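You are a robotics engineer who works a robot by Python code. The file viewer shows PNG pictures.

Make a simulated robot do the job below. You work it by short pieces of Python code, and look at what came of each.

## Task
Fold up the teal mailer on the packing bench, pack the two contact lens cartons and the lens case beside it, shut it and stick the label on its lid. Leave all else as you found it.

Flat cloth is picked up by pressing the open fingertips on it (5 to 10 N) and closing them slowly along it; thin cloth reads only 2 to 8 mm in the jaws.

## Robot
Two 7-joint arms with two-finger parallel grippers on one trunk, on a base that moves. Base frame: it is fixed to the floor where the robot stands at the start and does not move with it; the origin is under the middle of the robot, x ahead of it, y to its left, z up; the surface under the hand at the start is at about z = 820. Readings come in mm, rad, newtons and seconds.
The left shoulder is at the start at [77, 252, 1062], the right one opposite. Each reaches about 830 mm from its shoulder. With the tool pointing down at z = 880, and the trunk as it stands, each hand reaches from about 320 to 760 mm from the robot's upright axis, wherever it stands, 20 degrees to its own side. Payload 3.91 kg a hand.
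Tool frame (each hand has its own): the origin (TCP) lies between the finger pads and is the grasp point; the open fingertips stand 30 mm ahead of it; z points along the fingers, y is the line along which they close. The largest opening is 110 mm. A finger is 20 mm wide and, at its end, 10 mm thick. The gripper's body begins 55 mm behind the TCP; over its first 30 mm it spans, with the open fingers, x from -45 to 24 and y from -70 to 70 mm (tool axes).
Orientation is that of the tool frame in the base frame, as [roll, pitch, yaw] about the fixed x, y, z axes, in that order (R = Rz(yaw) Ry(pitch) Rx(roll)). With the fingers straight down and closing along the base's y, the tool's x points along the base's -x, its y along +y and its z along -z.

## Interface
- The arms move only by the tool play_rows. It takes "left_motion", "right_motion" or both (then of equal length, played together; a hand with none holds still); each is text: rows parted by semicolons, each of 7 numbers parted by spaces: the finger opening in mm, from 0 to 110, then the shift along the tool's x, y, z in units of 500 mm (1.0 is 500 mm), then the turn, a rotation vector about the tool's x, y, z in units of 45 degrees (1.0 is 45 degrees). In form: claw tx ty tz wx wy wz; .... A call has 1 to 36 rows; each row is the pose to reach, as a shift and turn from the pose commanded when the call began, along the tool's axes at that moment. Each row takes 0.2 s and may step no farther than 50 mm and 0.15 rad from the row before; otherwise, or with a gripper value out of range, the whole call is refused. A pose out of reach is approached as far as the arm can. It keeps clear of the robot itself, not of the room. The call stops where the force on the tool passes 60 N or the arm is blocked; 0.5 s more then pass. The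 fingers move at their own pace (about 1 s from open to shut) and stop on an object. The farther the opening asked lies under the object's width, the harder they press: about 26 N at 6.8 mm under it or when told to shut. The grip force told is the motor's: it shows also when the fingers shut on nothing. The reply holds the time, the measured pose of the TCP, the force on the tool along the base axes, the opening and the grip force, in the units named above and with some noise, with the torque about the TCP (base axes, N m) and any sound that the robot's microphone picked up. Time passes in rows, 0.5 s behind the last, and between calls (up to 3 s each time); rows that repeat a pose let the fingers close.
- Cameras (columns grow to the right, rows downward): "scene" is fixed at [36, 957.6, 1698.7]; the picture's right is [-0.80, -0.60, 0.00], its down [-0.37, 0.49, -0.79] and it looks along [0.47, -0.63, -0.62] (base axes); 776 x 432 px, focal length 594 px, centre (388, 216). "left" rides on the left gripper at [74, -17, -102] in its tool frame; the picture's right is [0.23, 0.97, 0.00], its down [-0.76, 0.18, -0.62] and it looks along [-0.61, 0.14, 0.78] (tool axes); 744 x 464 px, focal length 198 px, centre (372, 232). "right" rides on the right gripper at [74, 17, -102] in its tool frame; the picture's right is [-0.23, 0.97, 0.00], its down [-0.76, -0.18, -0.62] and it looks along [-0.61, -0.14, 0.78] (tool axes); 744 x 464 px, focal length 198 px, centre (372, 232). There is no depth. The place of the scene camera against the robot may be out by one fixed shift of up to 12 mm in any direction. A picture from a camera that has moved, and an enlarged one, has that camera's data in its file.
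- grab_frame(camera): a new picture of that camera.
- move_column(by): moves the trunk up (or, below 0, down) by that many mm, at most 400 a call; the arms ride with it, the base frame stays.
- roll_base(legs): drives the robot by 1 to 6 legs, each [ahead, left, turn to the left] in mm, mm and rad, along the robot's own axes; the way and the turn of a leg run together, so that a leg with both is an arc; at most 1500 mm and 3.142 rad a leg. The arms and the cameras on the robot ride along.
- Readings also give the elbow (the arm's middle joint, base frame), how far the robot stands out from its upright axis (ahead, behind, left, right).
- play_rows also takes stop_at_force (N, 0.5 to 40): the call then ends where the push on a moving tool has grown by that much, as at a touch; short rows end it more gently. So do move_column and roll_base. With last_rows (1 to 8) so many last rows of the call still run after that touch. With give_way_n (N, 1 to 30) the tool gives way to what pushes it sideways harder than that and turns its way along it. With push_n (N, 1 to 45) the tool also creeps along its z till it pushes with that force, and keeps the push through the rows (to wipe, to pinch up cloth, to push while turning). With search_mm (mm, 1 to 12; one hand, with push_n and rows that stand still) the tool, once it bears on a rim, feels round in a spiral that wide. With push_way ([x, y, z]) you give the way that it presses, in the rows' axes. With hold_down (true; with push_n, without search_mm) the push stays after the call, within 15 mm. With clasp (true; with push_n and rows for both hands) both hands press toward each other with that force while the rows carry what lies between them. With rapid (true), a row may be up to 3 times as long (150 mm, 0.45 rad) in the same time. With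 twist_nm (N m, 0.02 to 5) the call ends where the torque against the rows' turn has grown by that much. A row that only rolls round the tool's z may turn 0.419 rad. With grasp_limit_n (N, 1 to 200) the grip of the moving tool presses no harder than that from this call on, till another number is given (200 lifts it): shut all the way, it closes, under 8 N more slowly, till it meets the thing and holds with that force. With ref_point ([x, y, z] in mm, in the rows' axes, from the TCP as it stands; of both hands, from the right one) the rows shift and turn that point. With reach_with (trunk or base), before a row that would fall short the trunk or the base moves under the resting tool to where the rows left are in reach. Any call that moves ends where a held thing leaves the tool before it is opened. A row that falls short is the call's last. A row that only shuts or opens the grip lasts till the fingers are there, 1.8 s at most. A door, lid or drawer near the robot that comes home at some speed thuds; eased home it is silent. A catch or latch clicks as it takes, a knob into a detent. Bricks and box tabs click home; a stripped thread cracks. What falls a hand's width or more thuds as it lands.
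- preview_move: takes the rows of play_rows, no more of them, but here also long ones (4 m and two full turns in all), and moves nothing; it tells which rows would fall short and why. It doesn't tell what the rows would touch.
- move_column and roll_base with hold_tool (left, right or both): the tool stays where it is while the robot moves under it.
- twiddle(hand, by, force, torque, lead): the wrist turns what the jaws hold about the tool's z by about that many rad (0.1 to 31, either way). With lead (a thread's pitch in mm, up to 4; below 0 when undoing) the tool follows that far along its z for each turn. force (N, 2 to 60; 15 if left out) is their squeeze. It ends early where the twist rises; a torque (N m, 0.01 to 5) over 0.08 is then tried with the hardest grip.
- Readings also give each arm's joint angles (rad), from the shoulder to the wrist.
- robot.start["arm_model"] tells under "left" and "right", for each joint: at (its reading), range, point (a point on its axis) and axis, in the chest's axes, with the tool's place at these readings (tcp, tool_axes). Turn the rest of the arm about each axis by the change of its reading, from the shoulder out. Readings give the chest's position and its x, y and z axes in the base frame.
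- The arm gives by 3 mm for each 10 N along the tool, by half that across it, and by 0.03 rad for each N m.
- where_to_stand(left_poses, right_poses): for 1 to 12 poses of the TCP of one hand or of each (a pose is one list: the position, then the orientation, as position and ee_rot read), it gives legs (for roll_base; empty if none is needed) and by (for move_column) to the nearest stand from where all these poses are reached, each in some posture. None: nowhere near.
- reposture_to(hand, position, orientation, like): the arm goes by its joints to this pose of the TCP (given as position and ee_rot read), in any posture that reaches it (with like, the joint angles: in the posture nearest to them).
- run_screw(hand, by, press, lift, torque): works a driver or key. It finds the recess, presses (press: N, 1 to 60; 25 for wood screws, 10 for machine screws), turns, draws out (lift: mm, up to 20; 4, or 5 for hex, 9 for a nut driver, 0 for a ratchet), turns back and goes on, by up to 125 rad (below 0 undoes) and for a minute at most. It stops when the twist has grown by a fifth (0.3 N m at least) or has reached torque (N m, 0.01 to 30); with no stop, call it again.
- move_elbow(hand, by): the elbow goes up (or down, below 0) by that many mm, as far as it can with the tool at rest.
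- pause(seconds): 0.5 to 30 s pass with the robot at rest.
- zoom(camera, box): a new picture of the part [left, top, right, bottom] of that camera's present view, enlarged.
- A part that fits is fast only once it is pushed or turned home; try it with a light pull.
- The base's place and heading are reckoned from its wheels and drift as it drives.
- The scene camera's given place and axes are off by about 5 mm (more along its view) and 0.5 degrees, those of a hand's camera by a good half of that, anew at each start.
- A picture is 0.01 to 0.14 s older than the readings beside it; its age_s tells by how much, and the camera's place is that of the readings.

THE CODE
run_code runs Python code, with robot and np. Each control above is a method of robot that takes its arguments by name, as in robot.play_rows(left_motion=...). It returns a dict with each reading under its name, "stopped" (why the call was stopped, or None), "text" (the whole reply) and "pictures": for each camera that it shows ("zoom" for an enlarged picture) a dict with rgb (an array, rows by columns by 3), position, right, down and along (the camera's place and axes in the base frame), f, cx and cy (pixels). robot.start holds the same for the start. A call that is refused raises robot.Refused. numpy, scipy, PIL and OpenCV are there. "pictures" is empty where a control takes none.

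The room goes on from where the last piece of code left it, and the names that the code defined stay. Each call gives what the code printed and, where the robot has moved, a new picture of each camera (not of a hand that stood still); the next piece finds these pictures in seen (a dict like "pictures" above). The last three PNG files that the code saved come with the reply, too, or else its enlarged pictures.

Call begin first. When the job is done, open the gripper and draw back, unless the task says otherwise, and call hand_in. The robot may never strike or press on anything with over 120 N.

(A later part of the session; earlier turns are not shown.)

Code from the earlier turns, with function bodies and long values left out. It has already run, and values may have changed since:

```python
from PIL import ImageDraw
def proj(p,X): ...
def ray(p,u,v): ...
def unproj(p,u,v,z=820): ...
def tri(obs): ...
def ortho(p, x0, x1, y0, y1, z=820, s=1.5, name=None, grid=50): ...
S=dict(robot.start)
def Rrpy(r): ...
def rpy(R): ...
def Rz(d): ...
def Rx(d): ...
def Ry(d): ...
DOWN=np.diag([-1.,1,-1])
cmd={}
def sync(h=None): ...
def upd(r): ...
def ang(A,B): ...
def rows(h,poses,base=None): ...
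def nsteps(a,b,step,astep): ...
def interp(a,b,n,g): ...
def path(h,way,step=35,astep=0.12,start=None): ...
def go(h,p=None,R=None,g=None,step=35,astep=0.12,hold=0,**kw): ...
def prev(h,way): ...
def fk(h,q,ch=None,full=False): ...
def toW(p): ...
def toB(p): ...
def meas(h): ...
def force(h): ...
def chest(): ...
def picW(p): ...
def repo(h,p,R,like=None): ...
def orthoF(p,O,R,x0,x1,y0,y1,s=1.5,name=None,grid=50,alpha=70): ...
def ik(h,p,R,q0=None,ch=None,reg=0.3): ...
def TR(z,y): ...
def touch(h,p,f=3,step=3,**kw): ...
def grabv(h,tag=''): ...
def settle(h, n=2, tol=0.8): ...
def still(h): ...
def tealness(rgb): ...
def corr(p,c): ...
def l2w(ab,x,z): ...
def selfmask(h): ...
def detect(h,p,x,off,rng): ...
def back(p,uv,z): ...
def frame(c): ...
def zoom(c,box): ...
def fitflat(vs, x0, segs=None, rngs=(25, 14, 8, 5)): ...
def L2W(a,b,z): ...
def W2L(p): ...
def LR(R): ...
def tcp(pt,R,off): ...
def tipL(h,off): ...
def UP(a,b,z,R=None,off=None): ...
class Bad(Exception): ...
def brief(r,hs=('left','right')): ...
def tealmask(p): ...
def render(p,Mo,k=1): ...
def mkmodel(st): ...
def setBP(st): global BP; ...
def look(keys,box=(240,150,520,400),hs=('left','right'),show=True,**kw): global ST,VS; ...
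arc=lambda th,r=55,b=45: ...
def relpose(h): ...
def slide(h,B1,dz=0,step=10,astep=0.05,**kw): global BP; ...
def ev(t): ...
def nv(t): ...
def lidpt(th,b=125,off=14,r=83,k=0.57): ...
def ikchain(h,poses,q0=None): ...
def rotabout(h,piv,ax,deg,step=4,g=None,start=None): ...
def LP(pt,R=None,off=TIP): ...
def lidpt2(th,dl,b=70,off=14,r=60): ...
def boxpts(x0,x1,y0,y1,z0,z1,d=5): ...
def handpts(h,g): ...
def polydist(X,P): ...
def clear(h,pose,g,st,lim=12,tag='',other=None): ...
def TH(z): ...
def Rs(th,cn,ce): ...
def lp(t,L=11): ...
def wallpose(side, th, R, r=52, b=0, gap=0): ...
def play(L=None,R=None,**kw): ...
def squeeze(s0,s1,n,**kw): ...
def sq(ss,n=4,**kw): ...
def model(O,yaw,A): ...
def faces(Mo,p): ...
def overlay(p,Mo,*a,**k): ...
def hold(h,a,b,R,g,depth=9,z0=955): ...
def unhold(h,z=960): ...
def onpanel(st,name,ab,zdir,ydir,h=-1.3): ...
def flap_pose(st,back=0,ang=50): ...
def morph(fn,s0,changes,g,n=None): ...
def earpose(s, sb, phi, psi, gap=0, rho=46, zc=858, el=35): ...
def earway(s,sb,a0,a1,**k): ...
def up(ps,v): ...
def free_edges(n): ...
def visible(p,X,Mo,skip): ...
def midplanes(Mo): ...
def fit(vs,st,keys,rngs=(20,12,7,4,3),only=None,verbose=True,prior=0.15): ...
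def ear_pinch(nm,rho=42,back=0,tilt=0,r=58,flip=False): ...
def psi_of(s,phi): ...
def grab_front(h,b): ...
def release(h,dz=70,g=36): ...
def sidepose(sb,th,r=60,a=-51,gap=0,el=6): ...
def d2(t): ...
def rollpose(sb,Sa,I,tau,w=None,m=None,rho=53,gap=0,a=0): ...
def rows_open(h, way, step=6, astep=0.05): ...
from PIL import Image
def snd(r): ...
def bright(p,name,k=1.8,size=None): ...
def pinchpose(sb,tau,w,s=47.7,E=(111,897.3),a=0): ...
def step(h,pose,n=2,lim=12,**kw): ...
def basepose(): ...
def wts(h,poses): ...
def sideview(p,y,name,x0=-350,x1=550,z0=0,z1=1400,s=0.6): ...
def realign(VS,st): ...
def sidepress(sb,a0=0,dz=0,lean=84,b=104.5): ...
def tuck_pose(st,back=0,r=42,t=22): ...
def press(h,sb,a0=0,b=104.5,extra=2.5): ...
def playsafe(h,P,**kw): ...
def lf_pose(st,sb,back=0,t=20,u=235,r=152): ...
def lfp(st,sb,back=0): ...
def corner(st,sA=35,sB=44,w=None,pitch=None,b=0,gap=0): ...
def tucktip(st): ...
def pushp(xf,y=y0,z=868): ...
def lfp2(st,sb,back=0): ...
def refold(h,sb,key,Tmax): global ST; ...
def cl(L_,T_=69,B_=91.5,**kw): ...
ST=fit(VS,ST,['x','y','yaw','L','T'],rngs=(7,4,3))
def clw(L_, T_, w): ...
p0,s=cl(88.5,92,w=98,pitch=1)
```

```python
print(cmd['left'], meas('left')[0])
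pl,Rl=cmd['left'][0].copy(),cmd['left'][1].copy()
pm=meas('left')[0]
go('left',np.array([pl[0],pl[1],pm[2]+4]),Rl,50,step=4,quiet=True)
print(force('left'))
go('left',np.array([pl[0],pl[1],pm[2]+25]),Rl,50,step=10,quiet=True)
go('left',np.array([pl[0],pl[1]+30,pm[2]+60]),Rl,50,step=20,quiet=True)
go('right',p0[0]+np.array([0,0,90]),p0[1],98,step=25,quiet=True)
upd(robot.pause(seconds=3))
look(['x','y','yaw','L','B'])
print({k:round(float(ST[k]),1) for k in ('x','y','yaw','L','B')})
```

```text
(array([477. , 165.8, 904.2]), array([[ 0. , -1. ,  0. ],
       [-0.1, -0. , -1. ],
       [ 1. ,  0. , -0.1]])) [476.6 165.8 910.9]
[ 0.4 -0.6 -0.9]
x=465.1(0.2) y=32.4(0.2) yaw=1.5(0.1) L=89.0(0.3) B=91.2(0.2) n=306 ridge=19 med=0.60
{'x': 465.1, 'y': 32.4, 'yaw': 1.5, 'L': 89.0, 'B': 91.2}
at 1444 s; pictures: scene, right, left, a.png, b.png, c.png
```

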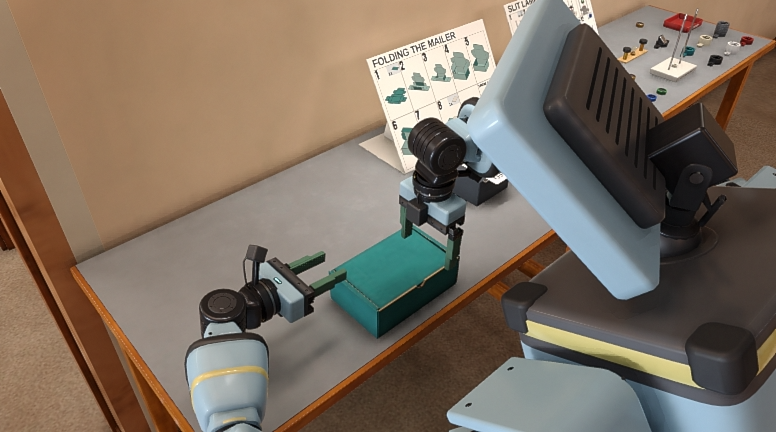

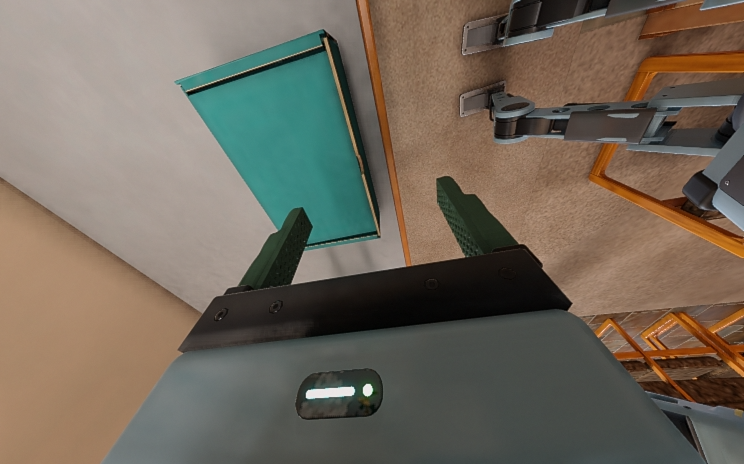

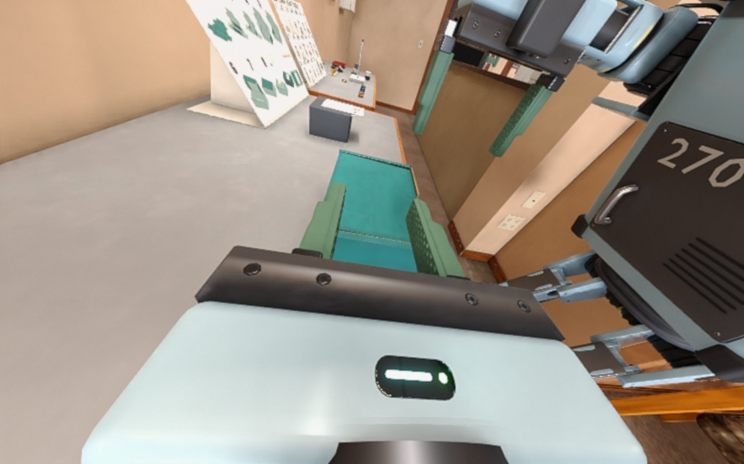

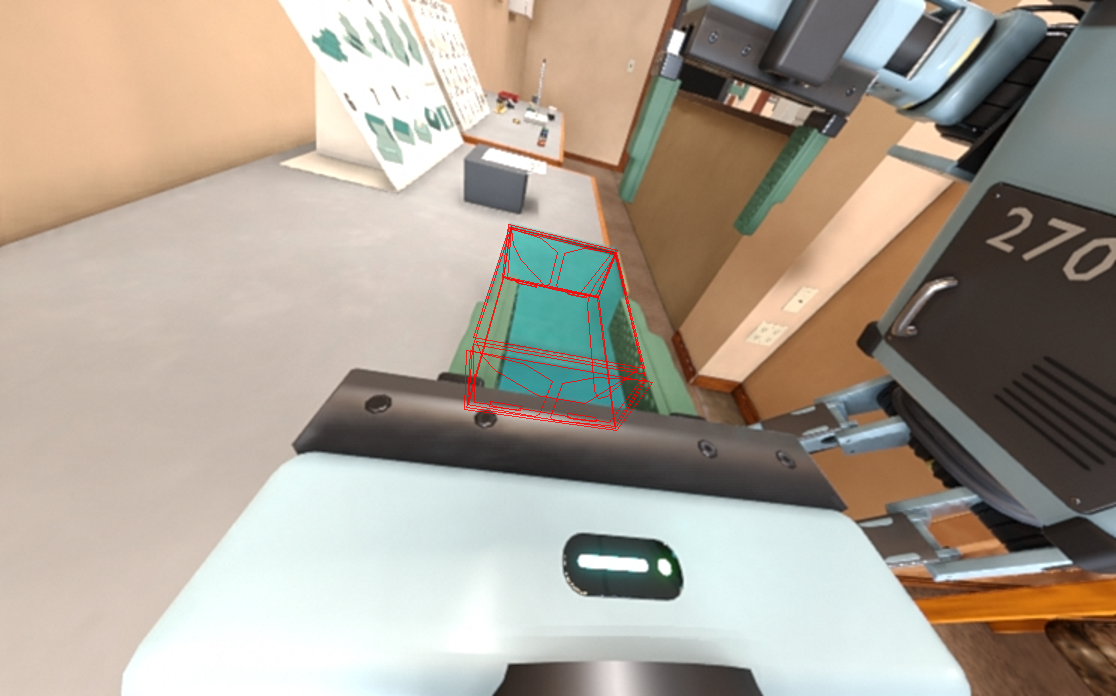

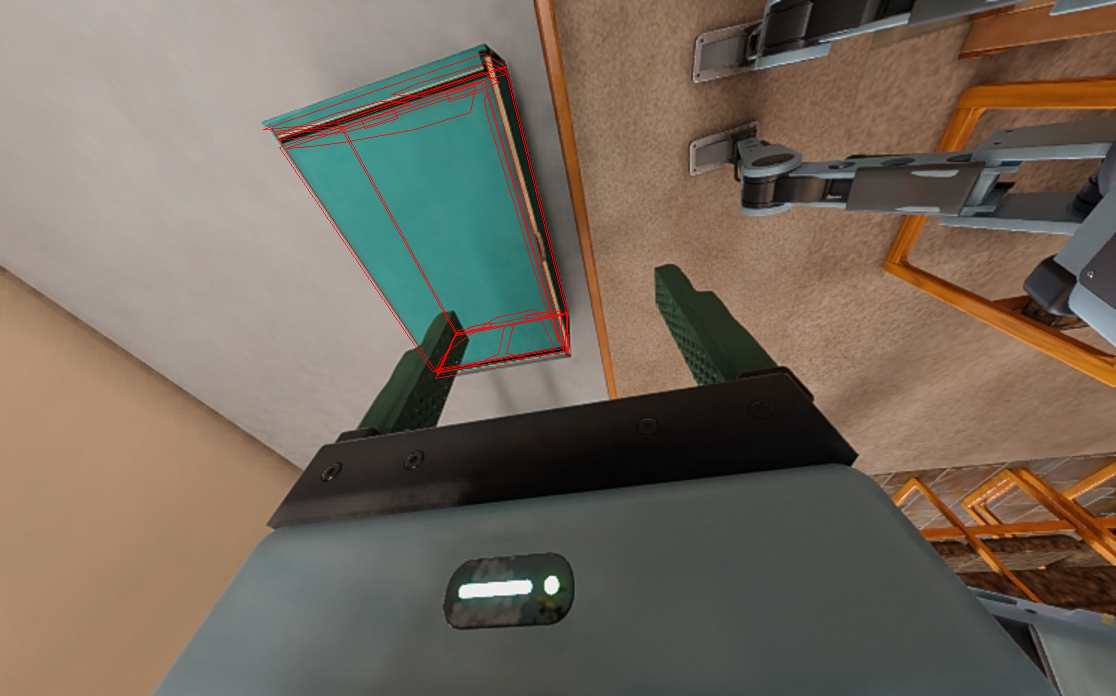

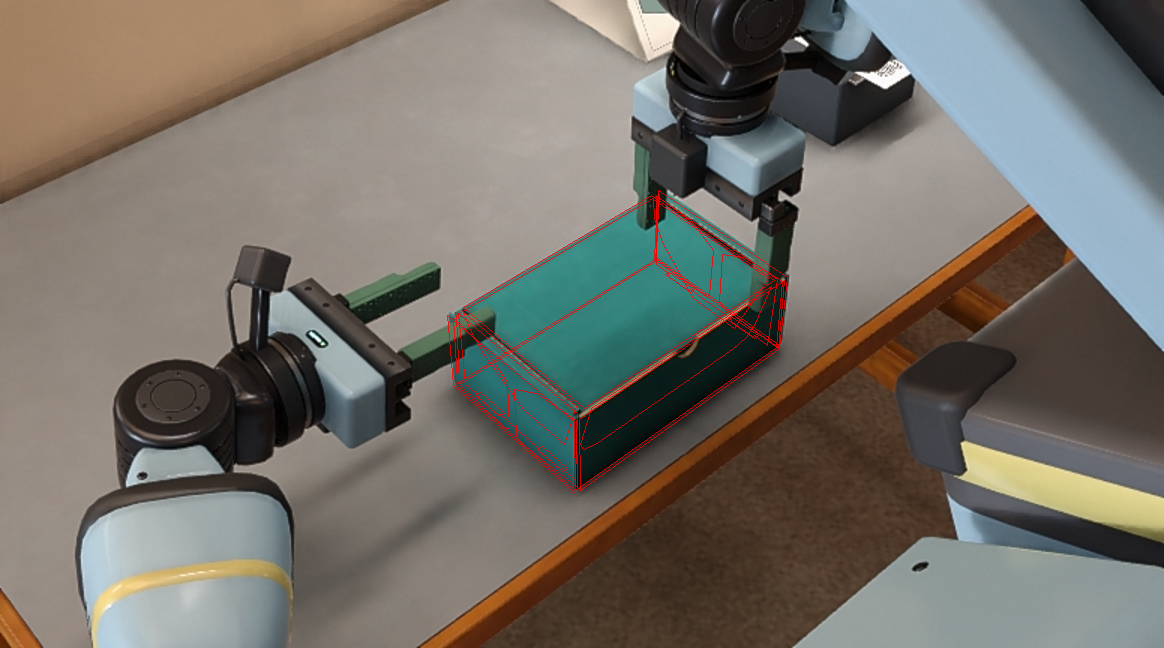

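```python
REF0=zoom('scene',(330,225,470,345))
print(basepose())
print(np.round(S['right_joints'],2) if 'right_joints' in S else [k for k in S])
```

```text
(array([-97.4,  42.5]), -0.179)
['stopped', 'text', 'time', 'left_position', 'left_ee_rot', 'left_force', 'left_ft_torque', 'left_opening', 'left_finger_force', 'left_joint angles', 'left_elbow', 'right_position', 'right_ee_rot', 'right_force', 'right_ft_torque', 'right_opening', 'right_finger_force', 'right_joint angles', 'right_elbow', 'trunk travel left (down, up)', 'robot x, y, heading', 'stands out', 'chest position', 'chest axes', 'pictures', 'arm_model', "left joints allow a turn about the tool's z of", "right joints allow a turn about the tool's z of", 'left_mean force', 'right_mean force', 'stops so far', 'stopped in row 3 (left hand)', 'heard', 'stopped in row 3 (right hand)', 'stopped in row 16 (right hand)', 'stopped in row 10 (right hand)', 'stopped in row 9 (right hand)', 'stopped in row 6 (left hand)', 'stopped in row 13 (right hand)', 'stopped in row 4 (right hand)', 'stopped in row 5 (left hand)', 'stopped in row 15 (right hand)', 'stopped in row 5 (right hand)', 'stopped in row 4 (left hand)']
at 1444 s; pictures: 2276_zoom.png
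```

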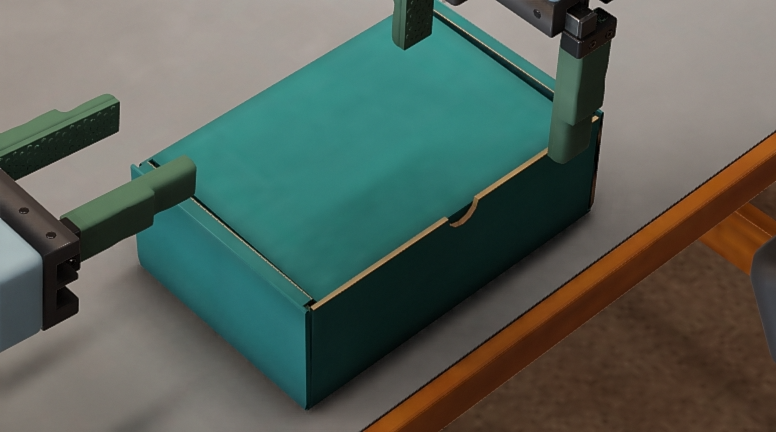

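```python
print(np.round(S['right_joint angles'],2), S['right_elbow'])
P=path('right',[(np.array([430,-150,1040.]),Rz(45)@DOWN,40),(np.array([520,-365,1030.]),DOWN,40)],35,0.12)
print(len(P))
r=play(R=P)
print(np.round(S['right_joint angles'],2), S['right_elbow'])
pA=frame('right'); bright(pA,'a.png',1.0) if False else None
Image.fromarray(np.asarray(pA['rgb']).astype('uint8')).resize((1488,928),Image.LANCZOS).save('a.png')
ortho(pA,480,680,-460,-270,894,5,'b.png',20)
```

```text
[ 2.1  0.3 -1.4  1.6  1.6 -1.7 -0.2] [302.6, 6.2, 1164.7]
14
t=1448 stop=None
  right p=[ 518.9 -364.1 1029.5] F=[-0.4 -0.1  0.2] open=39.8 gf=0.0 dp=[-1.1  0.9 -0.5] da=0.4
[ 2.1  0.8 -1.4  1.1  1.5 -1.8  0.3] [201.4, -131.8, 1167.4]
at 1448 s; pictures: scene, right, a.png, b.png
```

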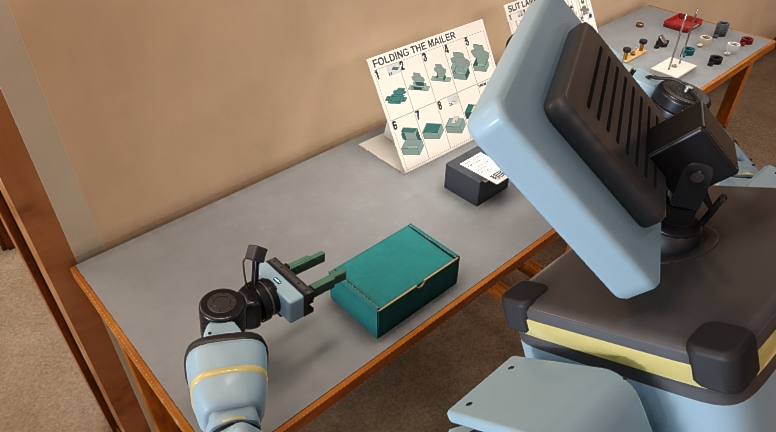

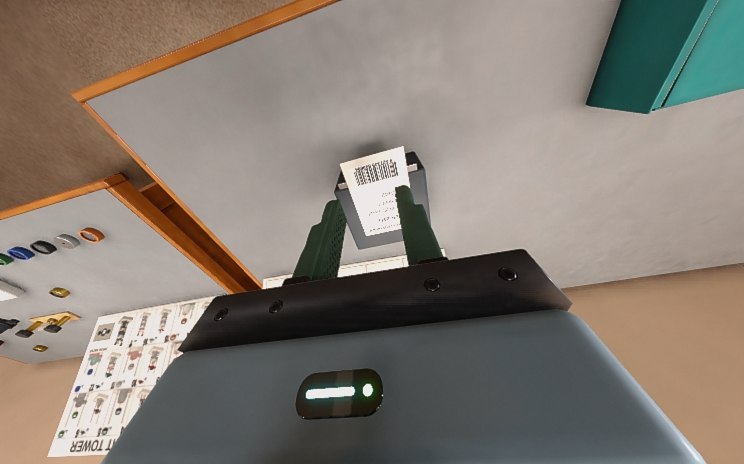

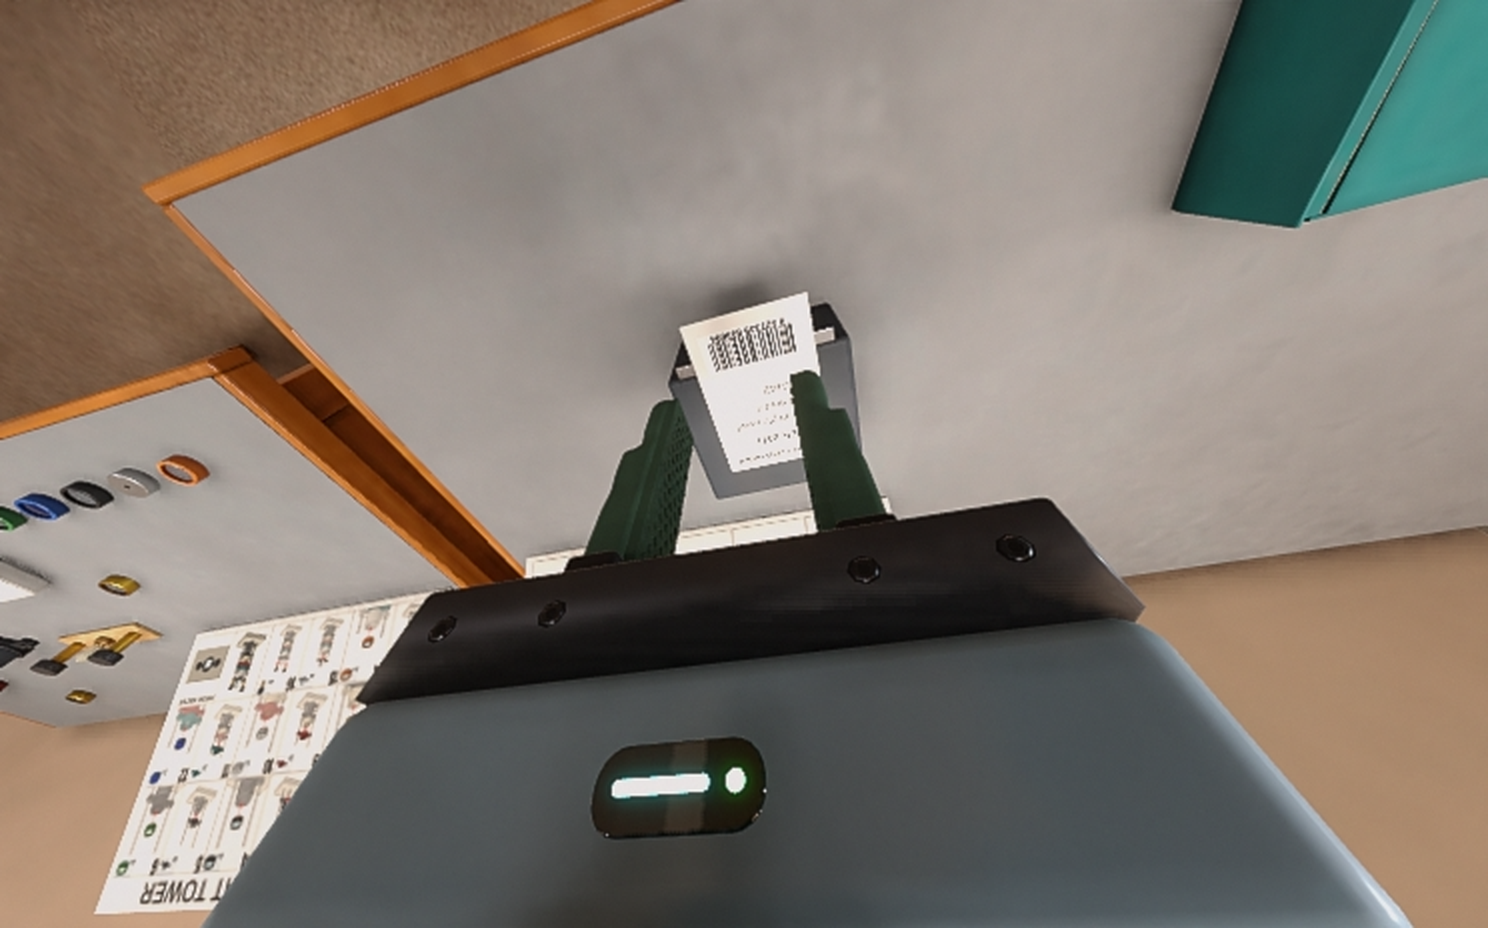

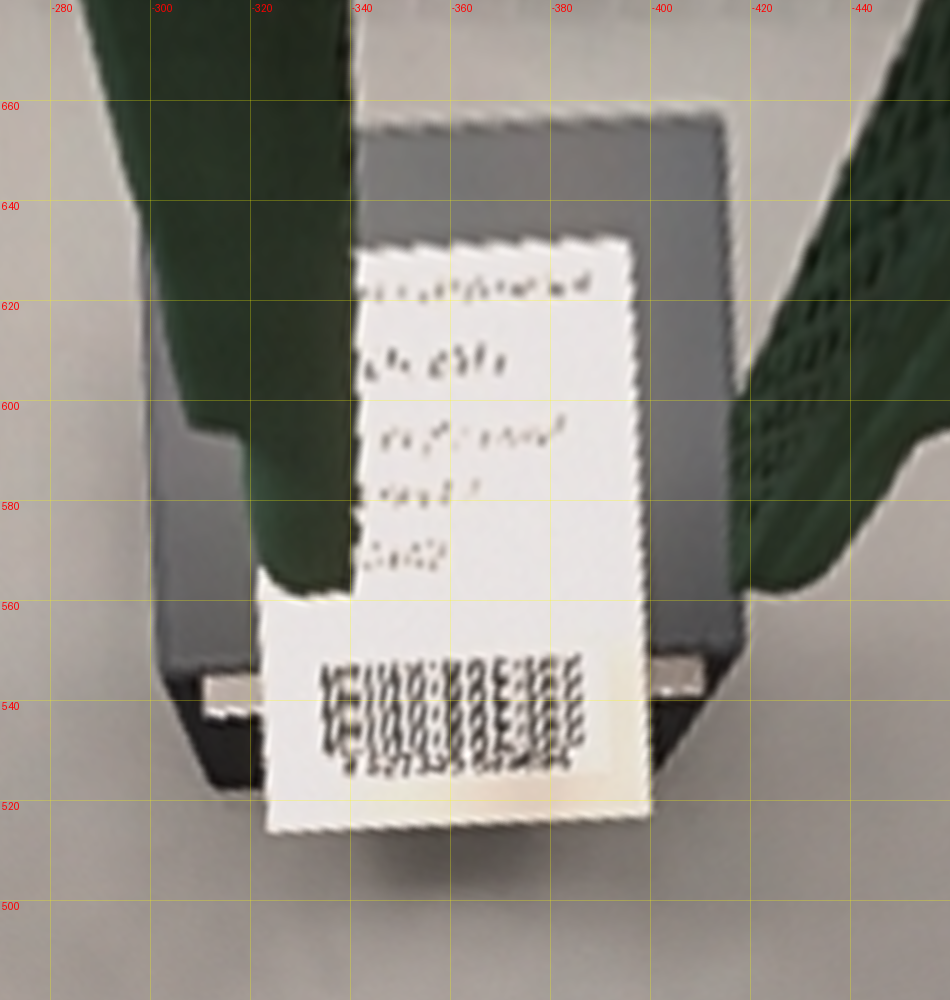

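```python
LV=[]
def labview(p,R,g=100):
    go('right',np.array(p,float),R,g,quiet=True); upd(robot.pause(seconds=0.6))
    f=frame('right'); uv,_=proj(f,np.array([[570,-362,894.]])); u,v=uv[0]
    z=zoom('right',(int(u-80),int(max(v-60,0)),int(u+80),int(max(v-60,0)+100)))
    LV.append(z); return z
labview((540,-365,990),DOWN)
labview((560,-270,990),DOWN)
zc=zoom('scene',(420,80,500,150))
for i,z in enumerate(LV): Image.fromarray(np.asarray(z['rgb']).astype('uint8')).save('ab'[i]+'.png')
Image.fromarray(np.asarray(zc['rgb']).astype('uint8')).save('c.png')
print([np.asarray(z['rgb']).shape for z in LV])
```

```text
[(464, 744, 3), (464, 744, 3)]
at 1451 s; pictures: scene, right, a.png, b.png, c.png
```

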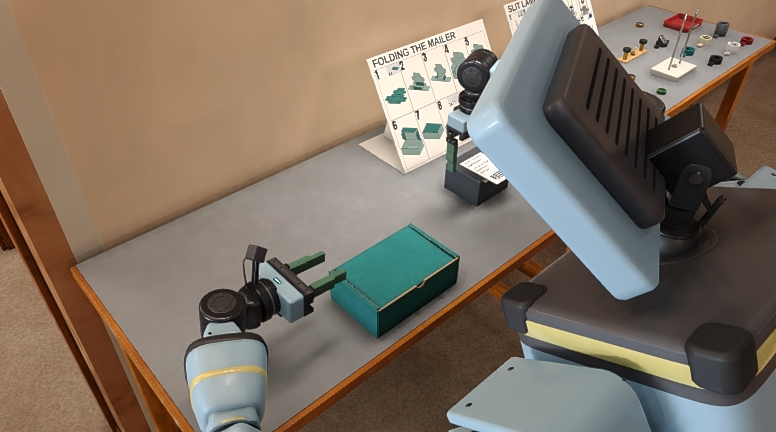

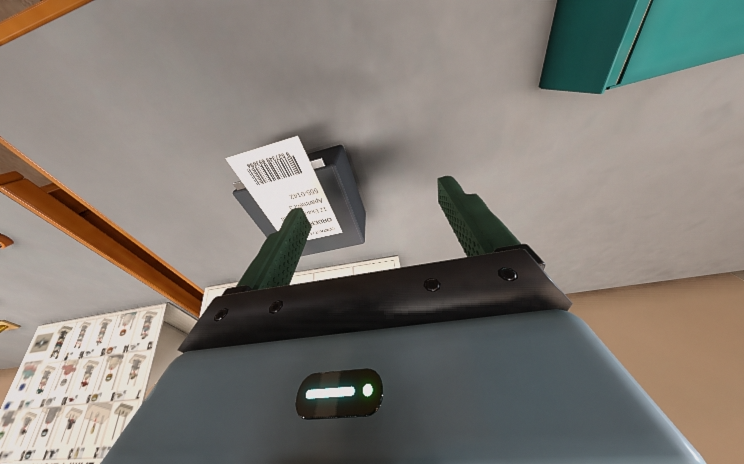

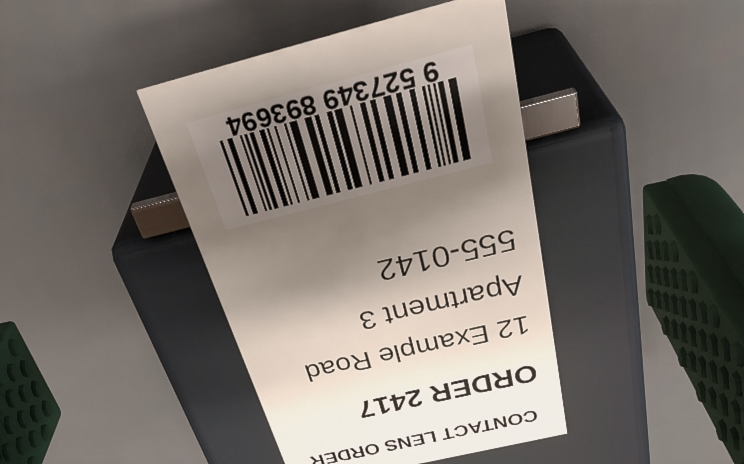

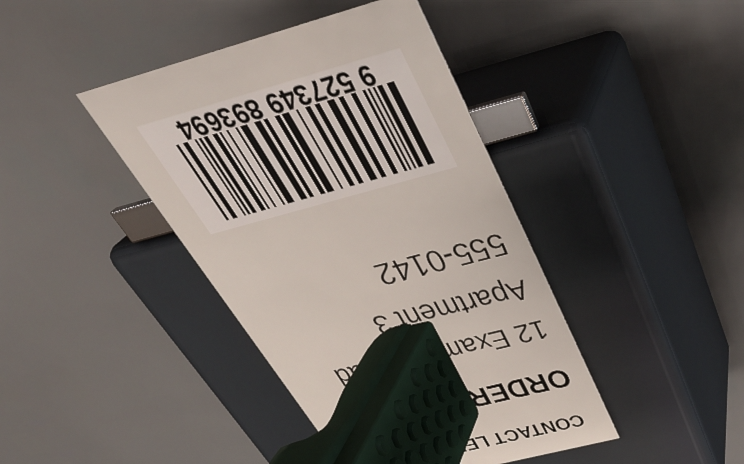

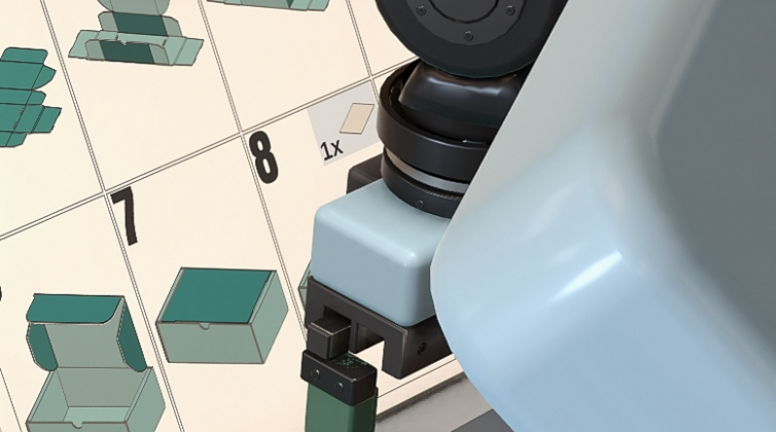

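```python
print('FR',tri([(LV[0],137,90),(LV[1],76,95)]))
print('BL',tri([(LV[0],567,434),(LV[1],620,438)]))
print('bar front L',tri([(LV[0],575,93),(LV[1],523,97)]))
print('bar back L',tri([(LV[0],580,126),(LV[1],537,130)]))
print('bar front R',tri([(LV[0],130,209),(LV[1],111,212)]))
print('barcode',tri([(LV[0],470,158),(LV[1],434,162)]), tri([(LV[0],246,216),(LV[1],224,220)]))
go('right',np.array([450,-365,1000.]),DOWN,100,quiet=True); upd(robot.pause(seconds=0.6))
f=frame('right'); uv,_=proj(f,np.array([[570,-362,894.]])); u,v=uv[0]
z=zoom('right',(int(u-80),int(v-60),int(u+80),int(v+40))); LV.append(z)
Image.fromarray(np.asarray(z['rgb']).astype('uint8')).save('a.png')
zc=zoom('scene',(420,80,500,150)); Image.fromarray(np.asarray(zc['rgb']).astype('uint8')).save('b.png')
zs=zoom('scene',(430,135,530,215)); Image.fromarray(np.asarray(zs['rgb']).astype('uint8')).save('c.png')
```

```text
FR (array([ 515.8, -400.3,  896.1]), [0.3631653094896479, 0.3631653094898467])
BL (array([ 627.8, -320.5,  894.1]), [0.3908003385030641, 0.3908003385030979])
bar front L (array([ 537.4, -312.4,  892.7]), [0.2675418706379531, 0.2675418706378711])
bar back L (array([ 544.4, -311.9,  893.3]), [0.2780147607836246, 0.27801476078357523])
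bar front R (array([ 540.7, -411.6,  894.1]), [0.20725950524296619, 0.2072595052428923])
barcode (array([ 545.6, -335.8,  894.6]), [0.28911191096657507, 0.28911191096637445]) (array([ 547.1, -386.3,  896.5]), [0.3117681730548647, 0.31176817305497784])
at 1453 s; pictures: scene, right, a.png, b.png, c.png
```

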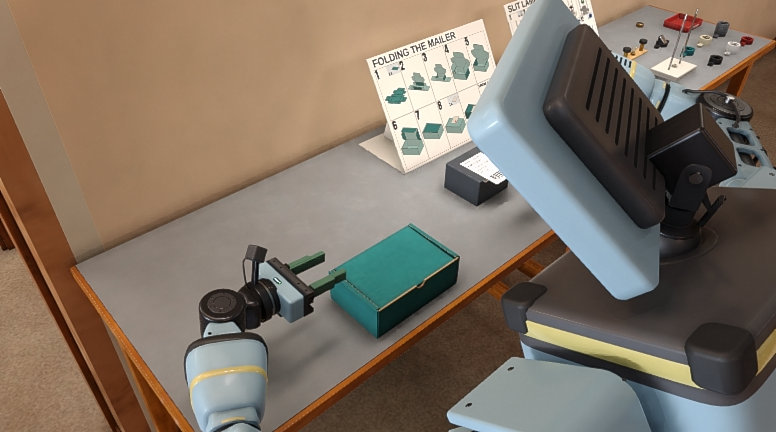

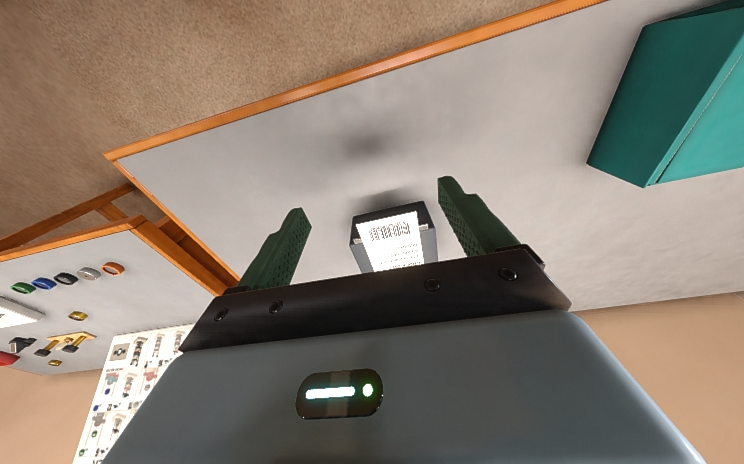

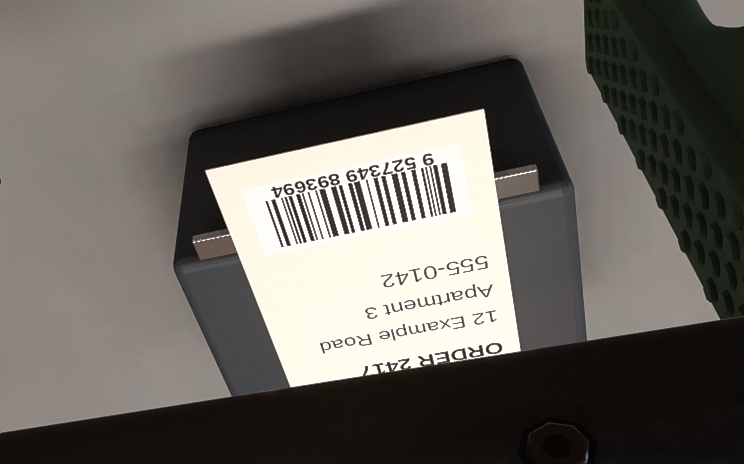

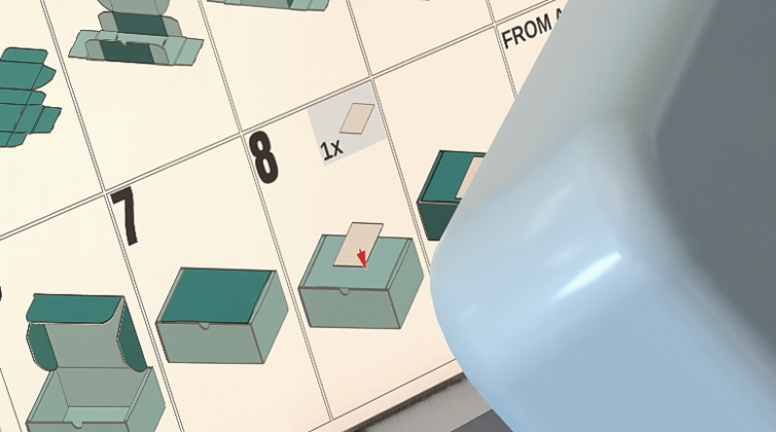

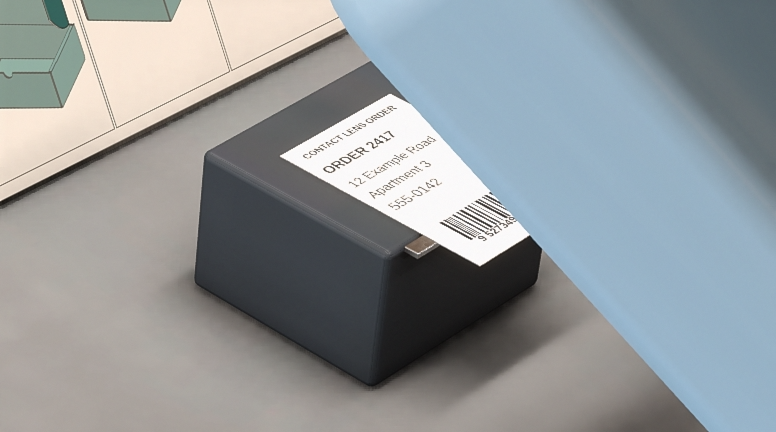

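```python
print('FL',tri([(LV[2],484,109),(zs,481,266)]), unproj(LV[2],484,109,895))
print('FR',tri([(LV[0],137,90),(LV[1],76,95),(LV[2],205,170)]))
def HZ(yaw,pitch,up=1):
    z=Rz(yaw)@np.array([np.cos(np.radians(pitch)),0,-np.sin(np.radians(pitch))]); return TR(z,[0,0,up] if pitch<80 else Rz(yaw)@np.array([up,0,0.]))
for up in (1,-1):
    print('up',up)
    ch=[(np.array([450,-365,1000.]),Rz(-up*a)@DOWN) for a in (30,60,90)]
    ch+=[(np.array([450,-365,1000.-(90-p)*0.5]),HZ(1.7,p,up)) for p in (75,60,45,30,15,2)]
    ch+=[(np.array([470,-362,895.]),HZ(1.7,2,up)),(np.array([503,-362,895.]),HZ(1.7,2,up)),(np.array([470,-362,960.]),HZ(1.7,2,up)),(np.array([450,-200,960.]),HZ(1.7,8,up)),(np.array([395,-70,920.]),HZ(1.7,10,up)),(np.array([395,32,920.]),HZ(1.7,10,up))]
    ikchain('right',ch)
print([j['range'] for j in robot.start['arm_model']['right']['joints']] if 'joints' in robot.start['arm_model']['right'] else robot.start['arm_model']['right'])
```

```text
FL (array([ 513.9, -324.4,  894.7]), [0.03823098761818645, 0.03823098761801036]) [ 513.7 -324.4  895. ]
FR (array([ 515.8, -400.3,  896.2]), [0.3743944008339633, 0.3528895461614336, 0.022815412351552603])
up 1
[2.02, 1.04, -1.44, 1.51, 1.56, -1.7, 1.0] err 0.0 elbow [ 165.8 -479.1 1151. ] wrist [ 450.  -365.1 1190. ]
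[2.02, 1.04, -1.44, 1.51, 1.56, -1.7, 1.53] err 0.0 elbow [ 165.8 -479.2 1150.8] wrist [ 450.  -365.1 1190. ]
[2.02, 1.04, -1.44, 1.51, 1.56, -1.7, 2.05] err 0.0 elbow [ 165.8 -479.2 1150.7] wrist [ 449.9 -365.1 1190. ]
[1.97, 1.18, -1.42, 1.73, 1.43, -1.45, 2.11] err 0.0 elbow [ 126.3 -504.2 1144. ] wrist [ 400.8 -366.5 1176. ]
[1.9, 1.31, -1.42, 1.91, 1.24, -1.18, 2.22] err 0.0 elbow [  87.7 -521.9 1138.2] wrist [ 355.  -367.9 1149.5]
[1.81, 1.41, -1.45, 2.05, 0.94, -0.91, 2.41] err 0.0 elbow [  54.7 -532.5 1133.8] wrist [ 315.6 -369.1 1111.8]
[1.68, 1.47, -1.48, 2.12, 0.43, -0.69, 2.79] err 0.0 elbow [  34.  -537.1 1129. ] wrist [ 285.5 -370.  1065. ]
[0.53, 1.34, -0.39, 2.12, -0.1, -0.62, 3.0] err 0.0 elbow [   7.7 -530.9 1062.9] wrist [ 266.5 -370.5 1011.6]
[0.31, 1.03, -0.11, 2.06, -0.46, -0.46, 3.0] err 0.0 elbow [ -23.2 -492.9  969.9] wrist [ 260.1 -370.7  962.6]
[0.37, 0.82, -0.16, 1.87, -0.61, -0.32, 2.98] err 0.0 elbow [ -16.7 -451.1  916.9] wrist [ 280.1 -367.7  901.6]
[0.51, 0.81, -0.24, 1.77, -0.58, -0.3, 2.96] err 0.0 elbow [  14.8 -445.8  915.7] wrist [ 313.1 -367.7  901.6]
[0.42, 1.02, -0.2, 2.01, -0.42, -0.47, 2.97] err 0.0 elbow [  -3.  -490.6  968.6] wrist [ 280.1 -367.7  966.6]
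[0.68, 0.73, -0.54, 2.23, -0.33, -0.96, 2.61] err 0.0 elbow [  55.8 -419.9  903.2] wrist [ 261.9 -205.7  986.4]
[0.64, 0.39, -0.81, 2.23, -0.68, -1.16, 2.54] err 0.0 elbow [  48.7 -315.3  841.3] wrist [207.9 -75.6 952.9]
[0.71, 0.11, -0.95, 2.03, -0.84, -1.23, 2.52] err 0.0 elbow [  70.5 -221.3  830.2] wrist [207.9  26.4 952.9]
up -1
[2.02, 1.04, -1.44, 1.51, 1.56, -1.7, -0.04] err 0.0 elbow [ 165.9 -479.1 1151.2] wrist [ 450.1 -365.  1190. ]
[2.02, 1.04, -1.44, 1.51, 1.56, -1.7, -0.57] err 0.0 elbow [ 165.9 -479.1 1151.3] wrist [ 450. -365. 1190.]
[2.02, 1.04, -1.44, 1.51, 1.56, -1.7, -1.09] err 0.0 elbow [ 165.8 -479.1 1151.4] wrist [ 450.  -364.9 1190. ]
[1.97, 1.18, -1.42, 1.73, 1.43, -1.45, -1.04] err 0.0 elbow [ 126.4 -504.2 1144.6] wrist [ 400.8 -366.4 1176.1]
[1.9, 1.31, -1.43, 1.91, 1.25, -1.18, -0.92] err 0.0 elbow [  87.8 -521.8 1138.7] wrist [ 355.  -367.8 1149.6]
[1.81, 1.41, -1.46, 2.05, 0.94, -0.9, -0.73] err 0.0 elbow [  54.8 -532.5 1134.2] wrist [ 315.7 -368.9 1111.9]
[1.68, 1.47, -1.48, 2.12, 0.43, -0.69, -0.35] err 0.0 elbow [  34.1 -537.1 1129.2] wrist [ 285.5 -369.8 1065. ]
[1.52, 1.47, -1.49, 2.12, -0.27, -0.66, 0.21] err 0.0 elbow [  30.1 -537.2 1119.3] wrist [ 266.5 -370.4 1011.7]
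[1.4, 1.42, -1.52, 2.06, -0.79, -0.79, 0.6] err 0.0 elbow [  38.9 -533.6 1103.2] wrist [ 260.1 -370.6  962.7]
[1.33, 1.28, -1.55, 1.87, -0.93, -0.83, 0.72] err 0.0 elbow [  69.4 -518.6 1069.2] wrist [ 280.1 -367.6  901.7]
[1.37, 1.21, -1.53, 1.77, -0.91, -0.77, 0.72] err 0.0 elbow [  89.2 -508.9 1060.3] wrist [ 313.1 -367.6  901.7]
[1.44, 1.38, -1.51, 2.01, -0.75, -0.76, 0.57] err 0.0 elbow [  52.3 -529.5 1097.7] wrist [ 280.1 -367.6  966.7]
[1.51, 1.05, -1.56, 2.23, -0.39, -1.2, 0.14] err 0.0 elbow [ 139.8 -480.8 1054.3] wrist [ 261.9 -205.5  986.5]
[1.39, 0.65, -1.62, 2.23, -0.49, -1.58, 0.03] err 0.0 elbow [ 198.8 -382.9  979.6] wrist [207.9 -75.5 953. ]
[1.39, 0.32, -1.61, 2.03, -0.48, -1.7, -0.03] err 0.0 elbow [ 230.3 -281.4  954.1] wrist [207.9  26.5 953. ]
{'at': [2.04884, 0.17593, -1.11998, 1.62769, 1.5057, -2.00992, 1.41948], 'range': [[-1.15192, 2.96706], [-0.40143, 2.56563], [-2.56563, 2.56563], [0.03491, 2.51327], [-2.86234, 2.86234], [-2.00713, 2.00713], [-3.00197, 3.00197]], 'point': [[20.0, -182.0, 0.0], [20.0, -252.0, 0.0], [107.3, -269.5, 45.2], [309.1, -283.7, 164.5], [324.3, -199.5, 221.4], [301.3, -12.6, 311.9], [330.7, -12.6, 265.3]], 'axis': [[0.0, -1.0, 0.0], [0.4601, 0.0, -0.8879], [0.8741, -0.1751, 0.453], [-0.4819, -0.429, 0.764], [-0.1102, 0.8947, 0.4329], [0.8361, -0.152, 0.5271], [0.5332, -0.0003, -0.846]], 'slides': [False, False, False, False, False, False, False], 'tcp': [402.6, -12.6, 151.1], 'tool_axes': [[-0.846, 0.0013, -0.5332], [0.0012, 1.0, 0.0004], [0.5332, -0.0003, -0.846]]}
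at 1453 s; pictures: none, as the robot has not moved
```

```python
play(R=path('right',[(np.array([450,-365,1000.]),Rz(90)@DOWN,30)],35,0.14),quiet=True)
ch=[(np.array([450,-363,1000.-(90-p)*0.7]),HZ(1.7,p,-1),30) for p in (75,60,45,30,15,2)]
r=play(R=path('right',ch,35,0.12))
print(np.round(S['right_joint angles'],2), S['right_elbow'])
```

```text
t=1459 stop=None
  right p=[ 450.9 -363.5  937.1] F=[-0.2  0.6  0.3] open=30.1 gf=0.1 dp=[ 0.9 -0.5 -1.3] da=0.5
[ 1.4  1.4 -1.5  2.  -0.8 -0.8  0.7] [3.4, -201.2, 1090.3]
at 1459 s; pictures: scene, right
```

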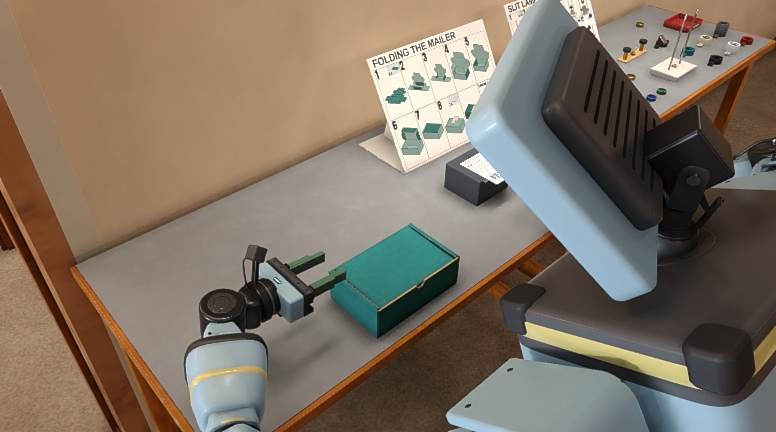

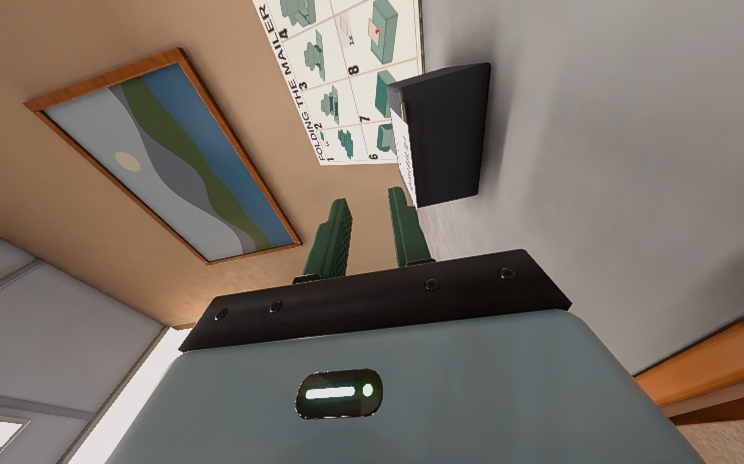

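```python
RP=HZ(1.7,2,-1)
go('right',np.array([465,-363,909.]),RP,30,step=10,stop_at_force=6)
upd(robot.pause(seconds=0.6))
def labzoom(name,c=(540,-362,895),w=150):
    f=frame('right'); uv,_=proj(f,np.array([c],float)); u,v=uv[0]; h=w*464/744
    w2=w*1.6; h2=h*1.6
    l=int(np.clip(u-w2/2,0,744-w2)); t=int(np.clip(v-h2/2,0,464-h2))
    z=zoom('right',(l,t,int(l+w2),int(t+h2)))
    im=Image.fromarray(np.asarray(z['rgb']).astype('uint8')).resize((1488,928),Image.LANCZOS); d=ImageDraw.Draw(im)
    C=np.array([[513.8,-324.4,895],[515.9,-400.4,895],[630,-397,895],[627.8,-321,895]])
    uv,_=proj(z,C)
    for q in uv*2: d.ellipse([q[0]-4,q[1]-4,q[0]+4,q[1]+4],outline=(255,0,0))
    im.save(name); print('cam',np.round(z['position'],1)); return z
zE=labzoom('a.png',(520,-362,895))
```

```text
t=1461 stop=None
  right p=[ 464.9 -364.6  906.5] F=[-0.   0.7 -0.1] open=30.1 gf=0.0 dp=[-0.1 -1.6 -2.5] da=0.4
cam [ 365.9 -442.1  890. ]
at 1462 s; pictures: scene, right, a.png
```

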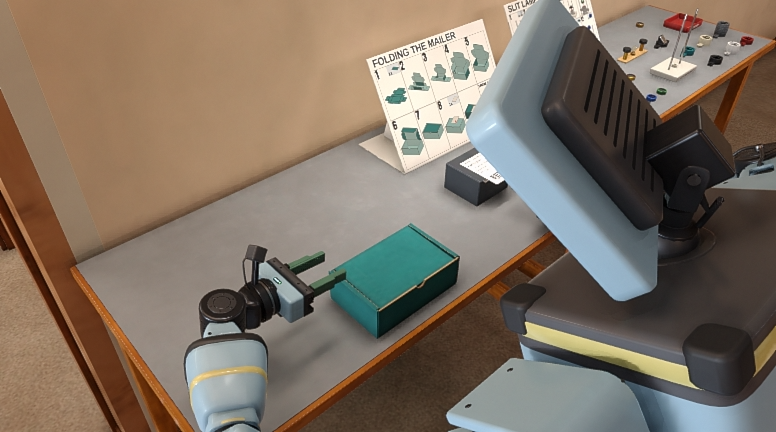

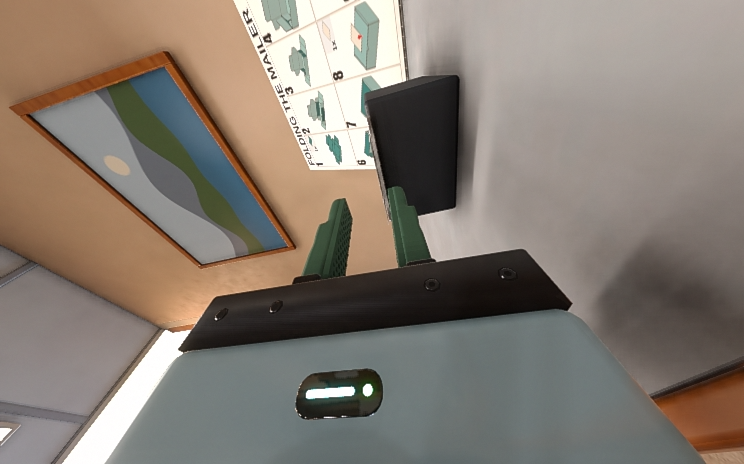

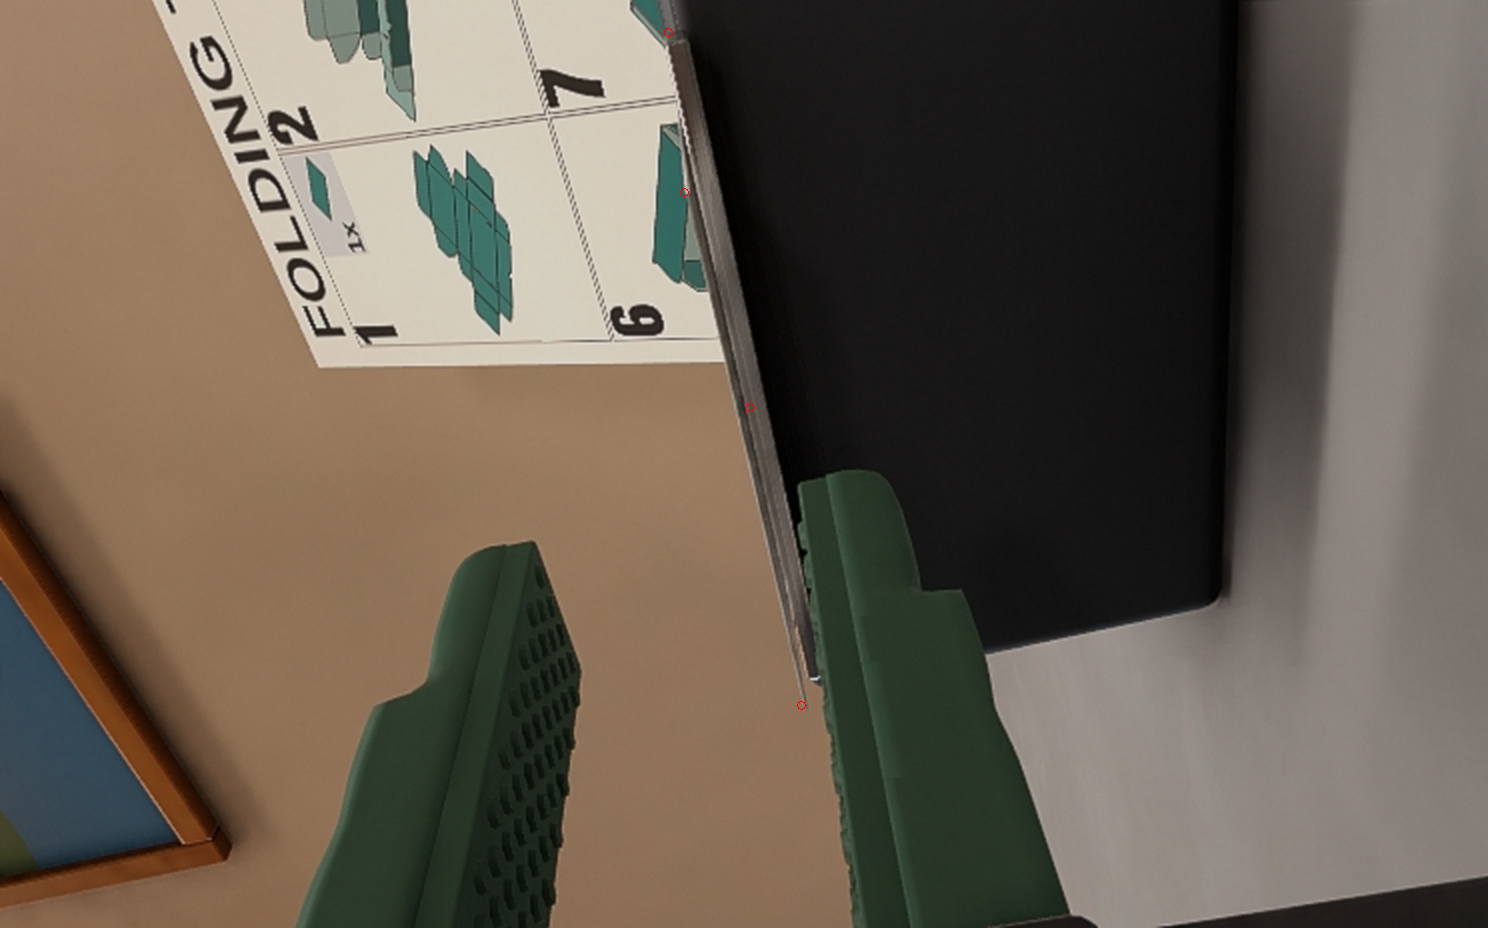

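```python
RP=HZ(1.7,1.5,-1)
go('right',np.array([470,-363,897.]),RP,24,step=6,stop_at_force=6)
go('right',np.array([501.5,-362.5,896.5]),RP,24,step=8,stop_at_force=4)
upd(robot.pause(seconds=0.6))
p,R=meas('right'); print(p,R[:,2],R[:,1], 'tip',p+30*R[:,2])
zE=labzoom('a.png',(520,-362,895))
```

```text
t=1463 stop=None
  right p=[ 470.9 -363.9  895.6] F=[0.3 0.8 0.6] open=24.3 gf=0.1 dp=[ 0.9 -0.9 -1.4] da=0.3
t=1464 stop=None
  right p=[ 502.  -363.   895.3] F=[-0.2  0.5  0.5] open=24.3 gf=0.0 dp=[ 0.5 -0.5 -1.2] da=0.3
[ 501.7 -363.1  895.2] [ 1.  0. -0.] [-0. -0. -1.] tip [ 531.7 -362.   894.4]
cam [ 404.1 -441.8  877.6]
at 1465 s; pictures: scene, right, a.png
```

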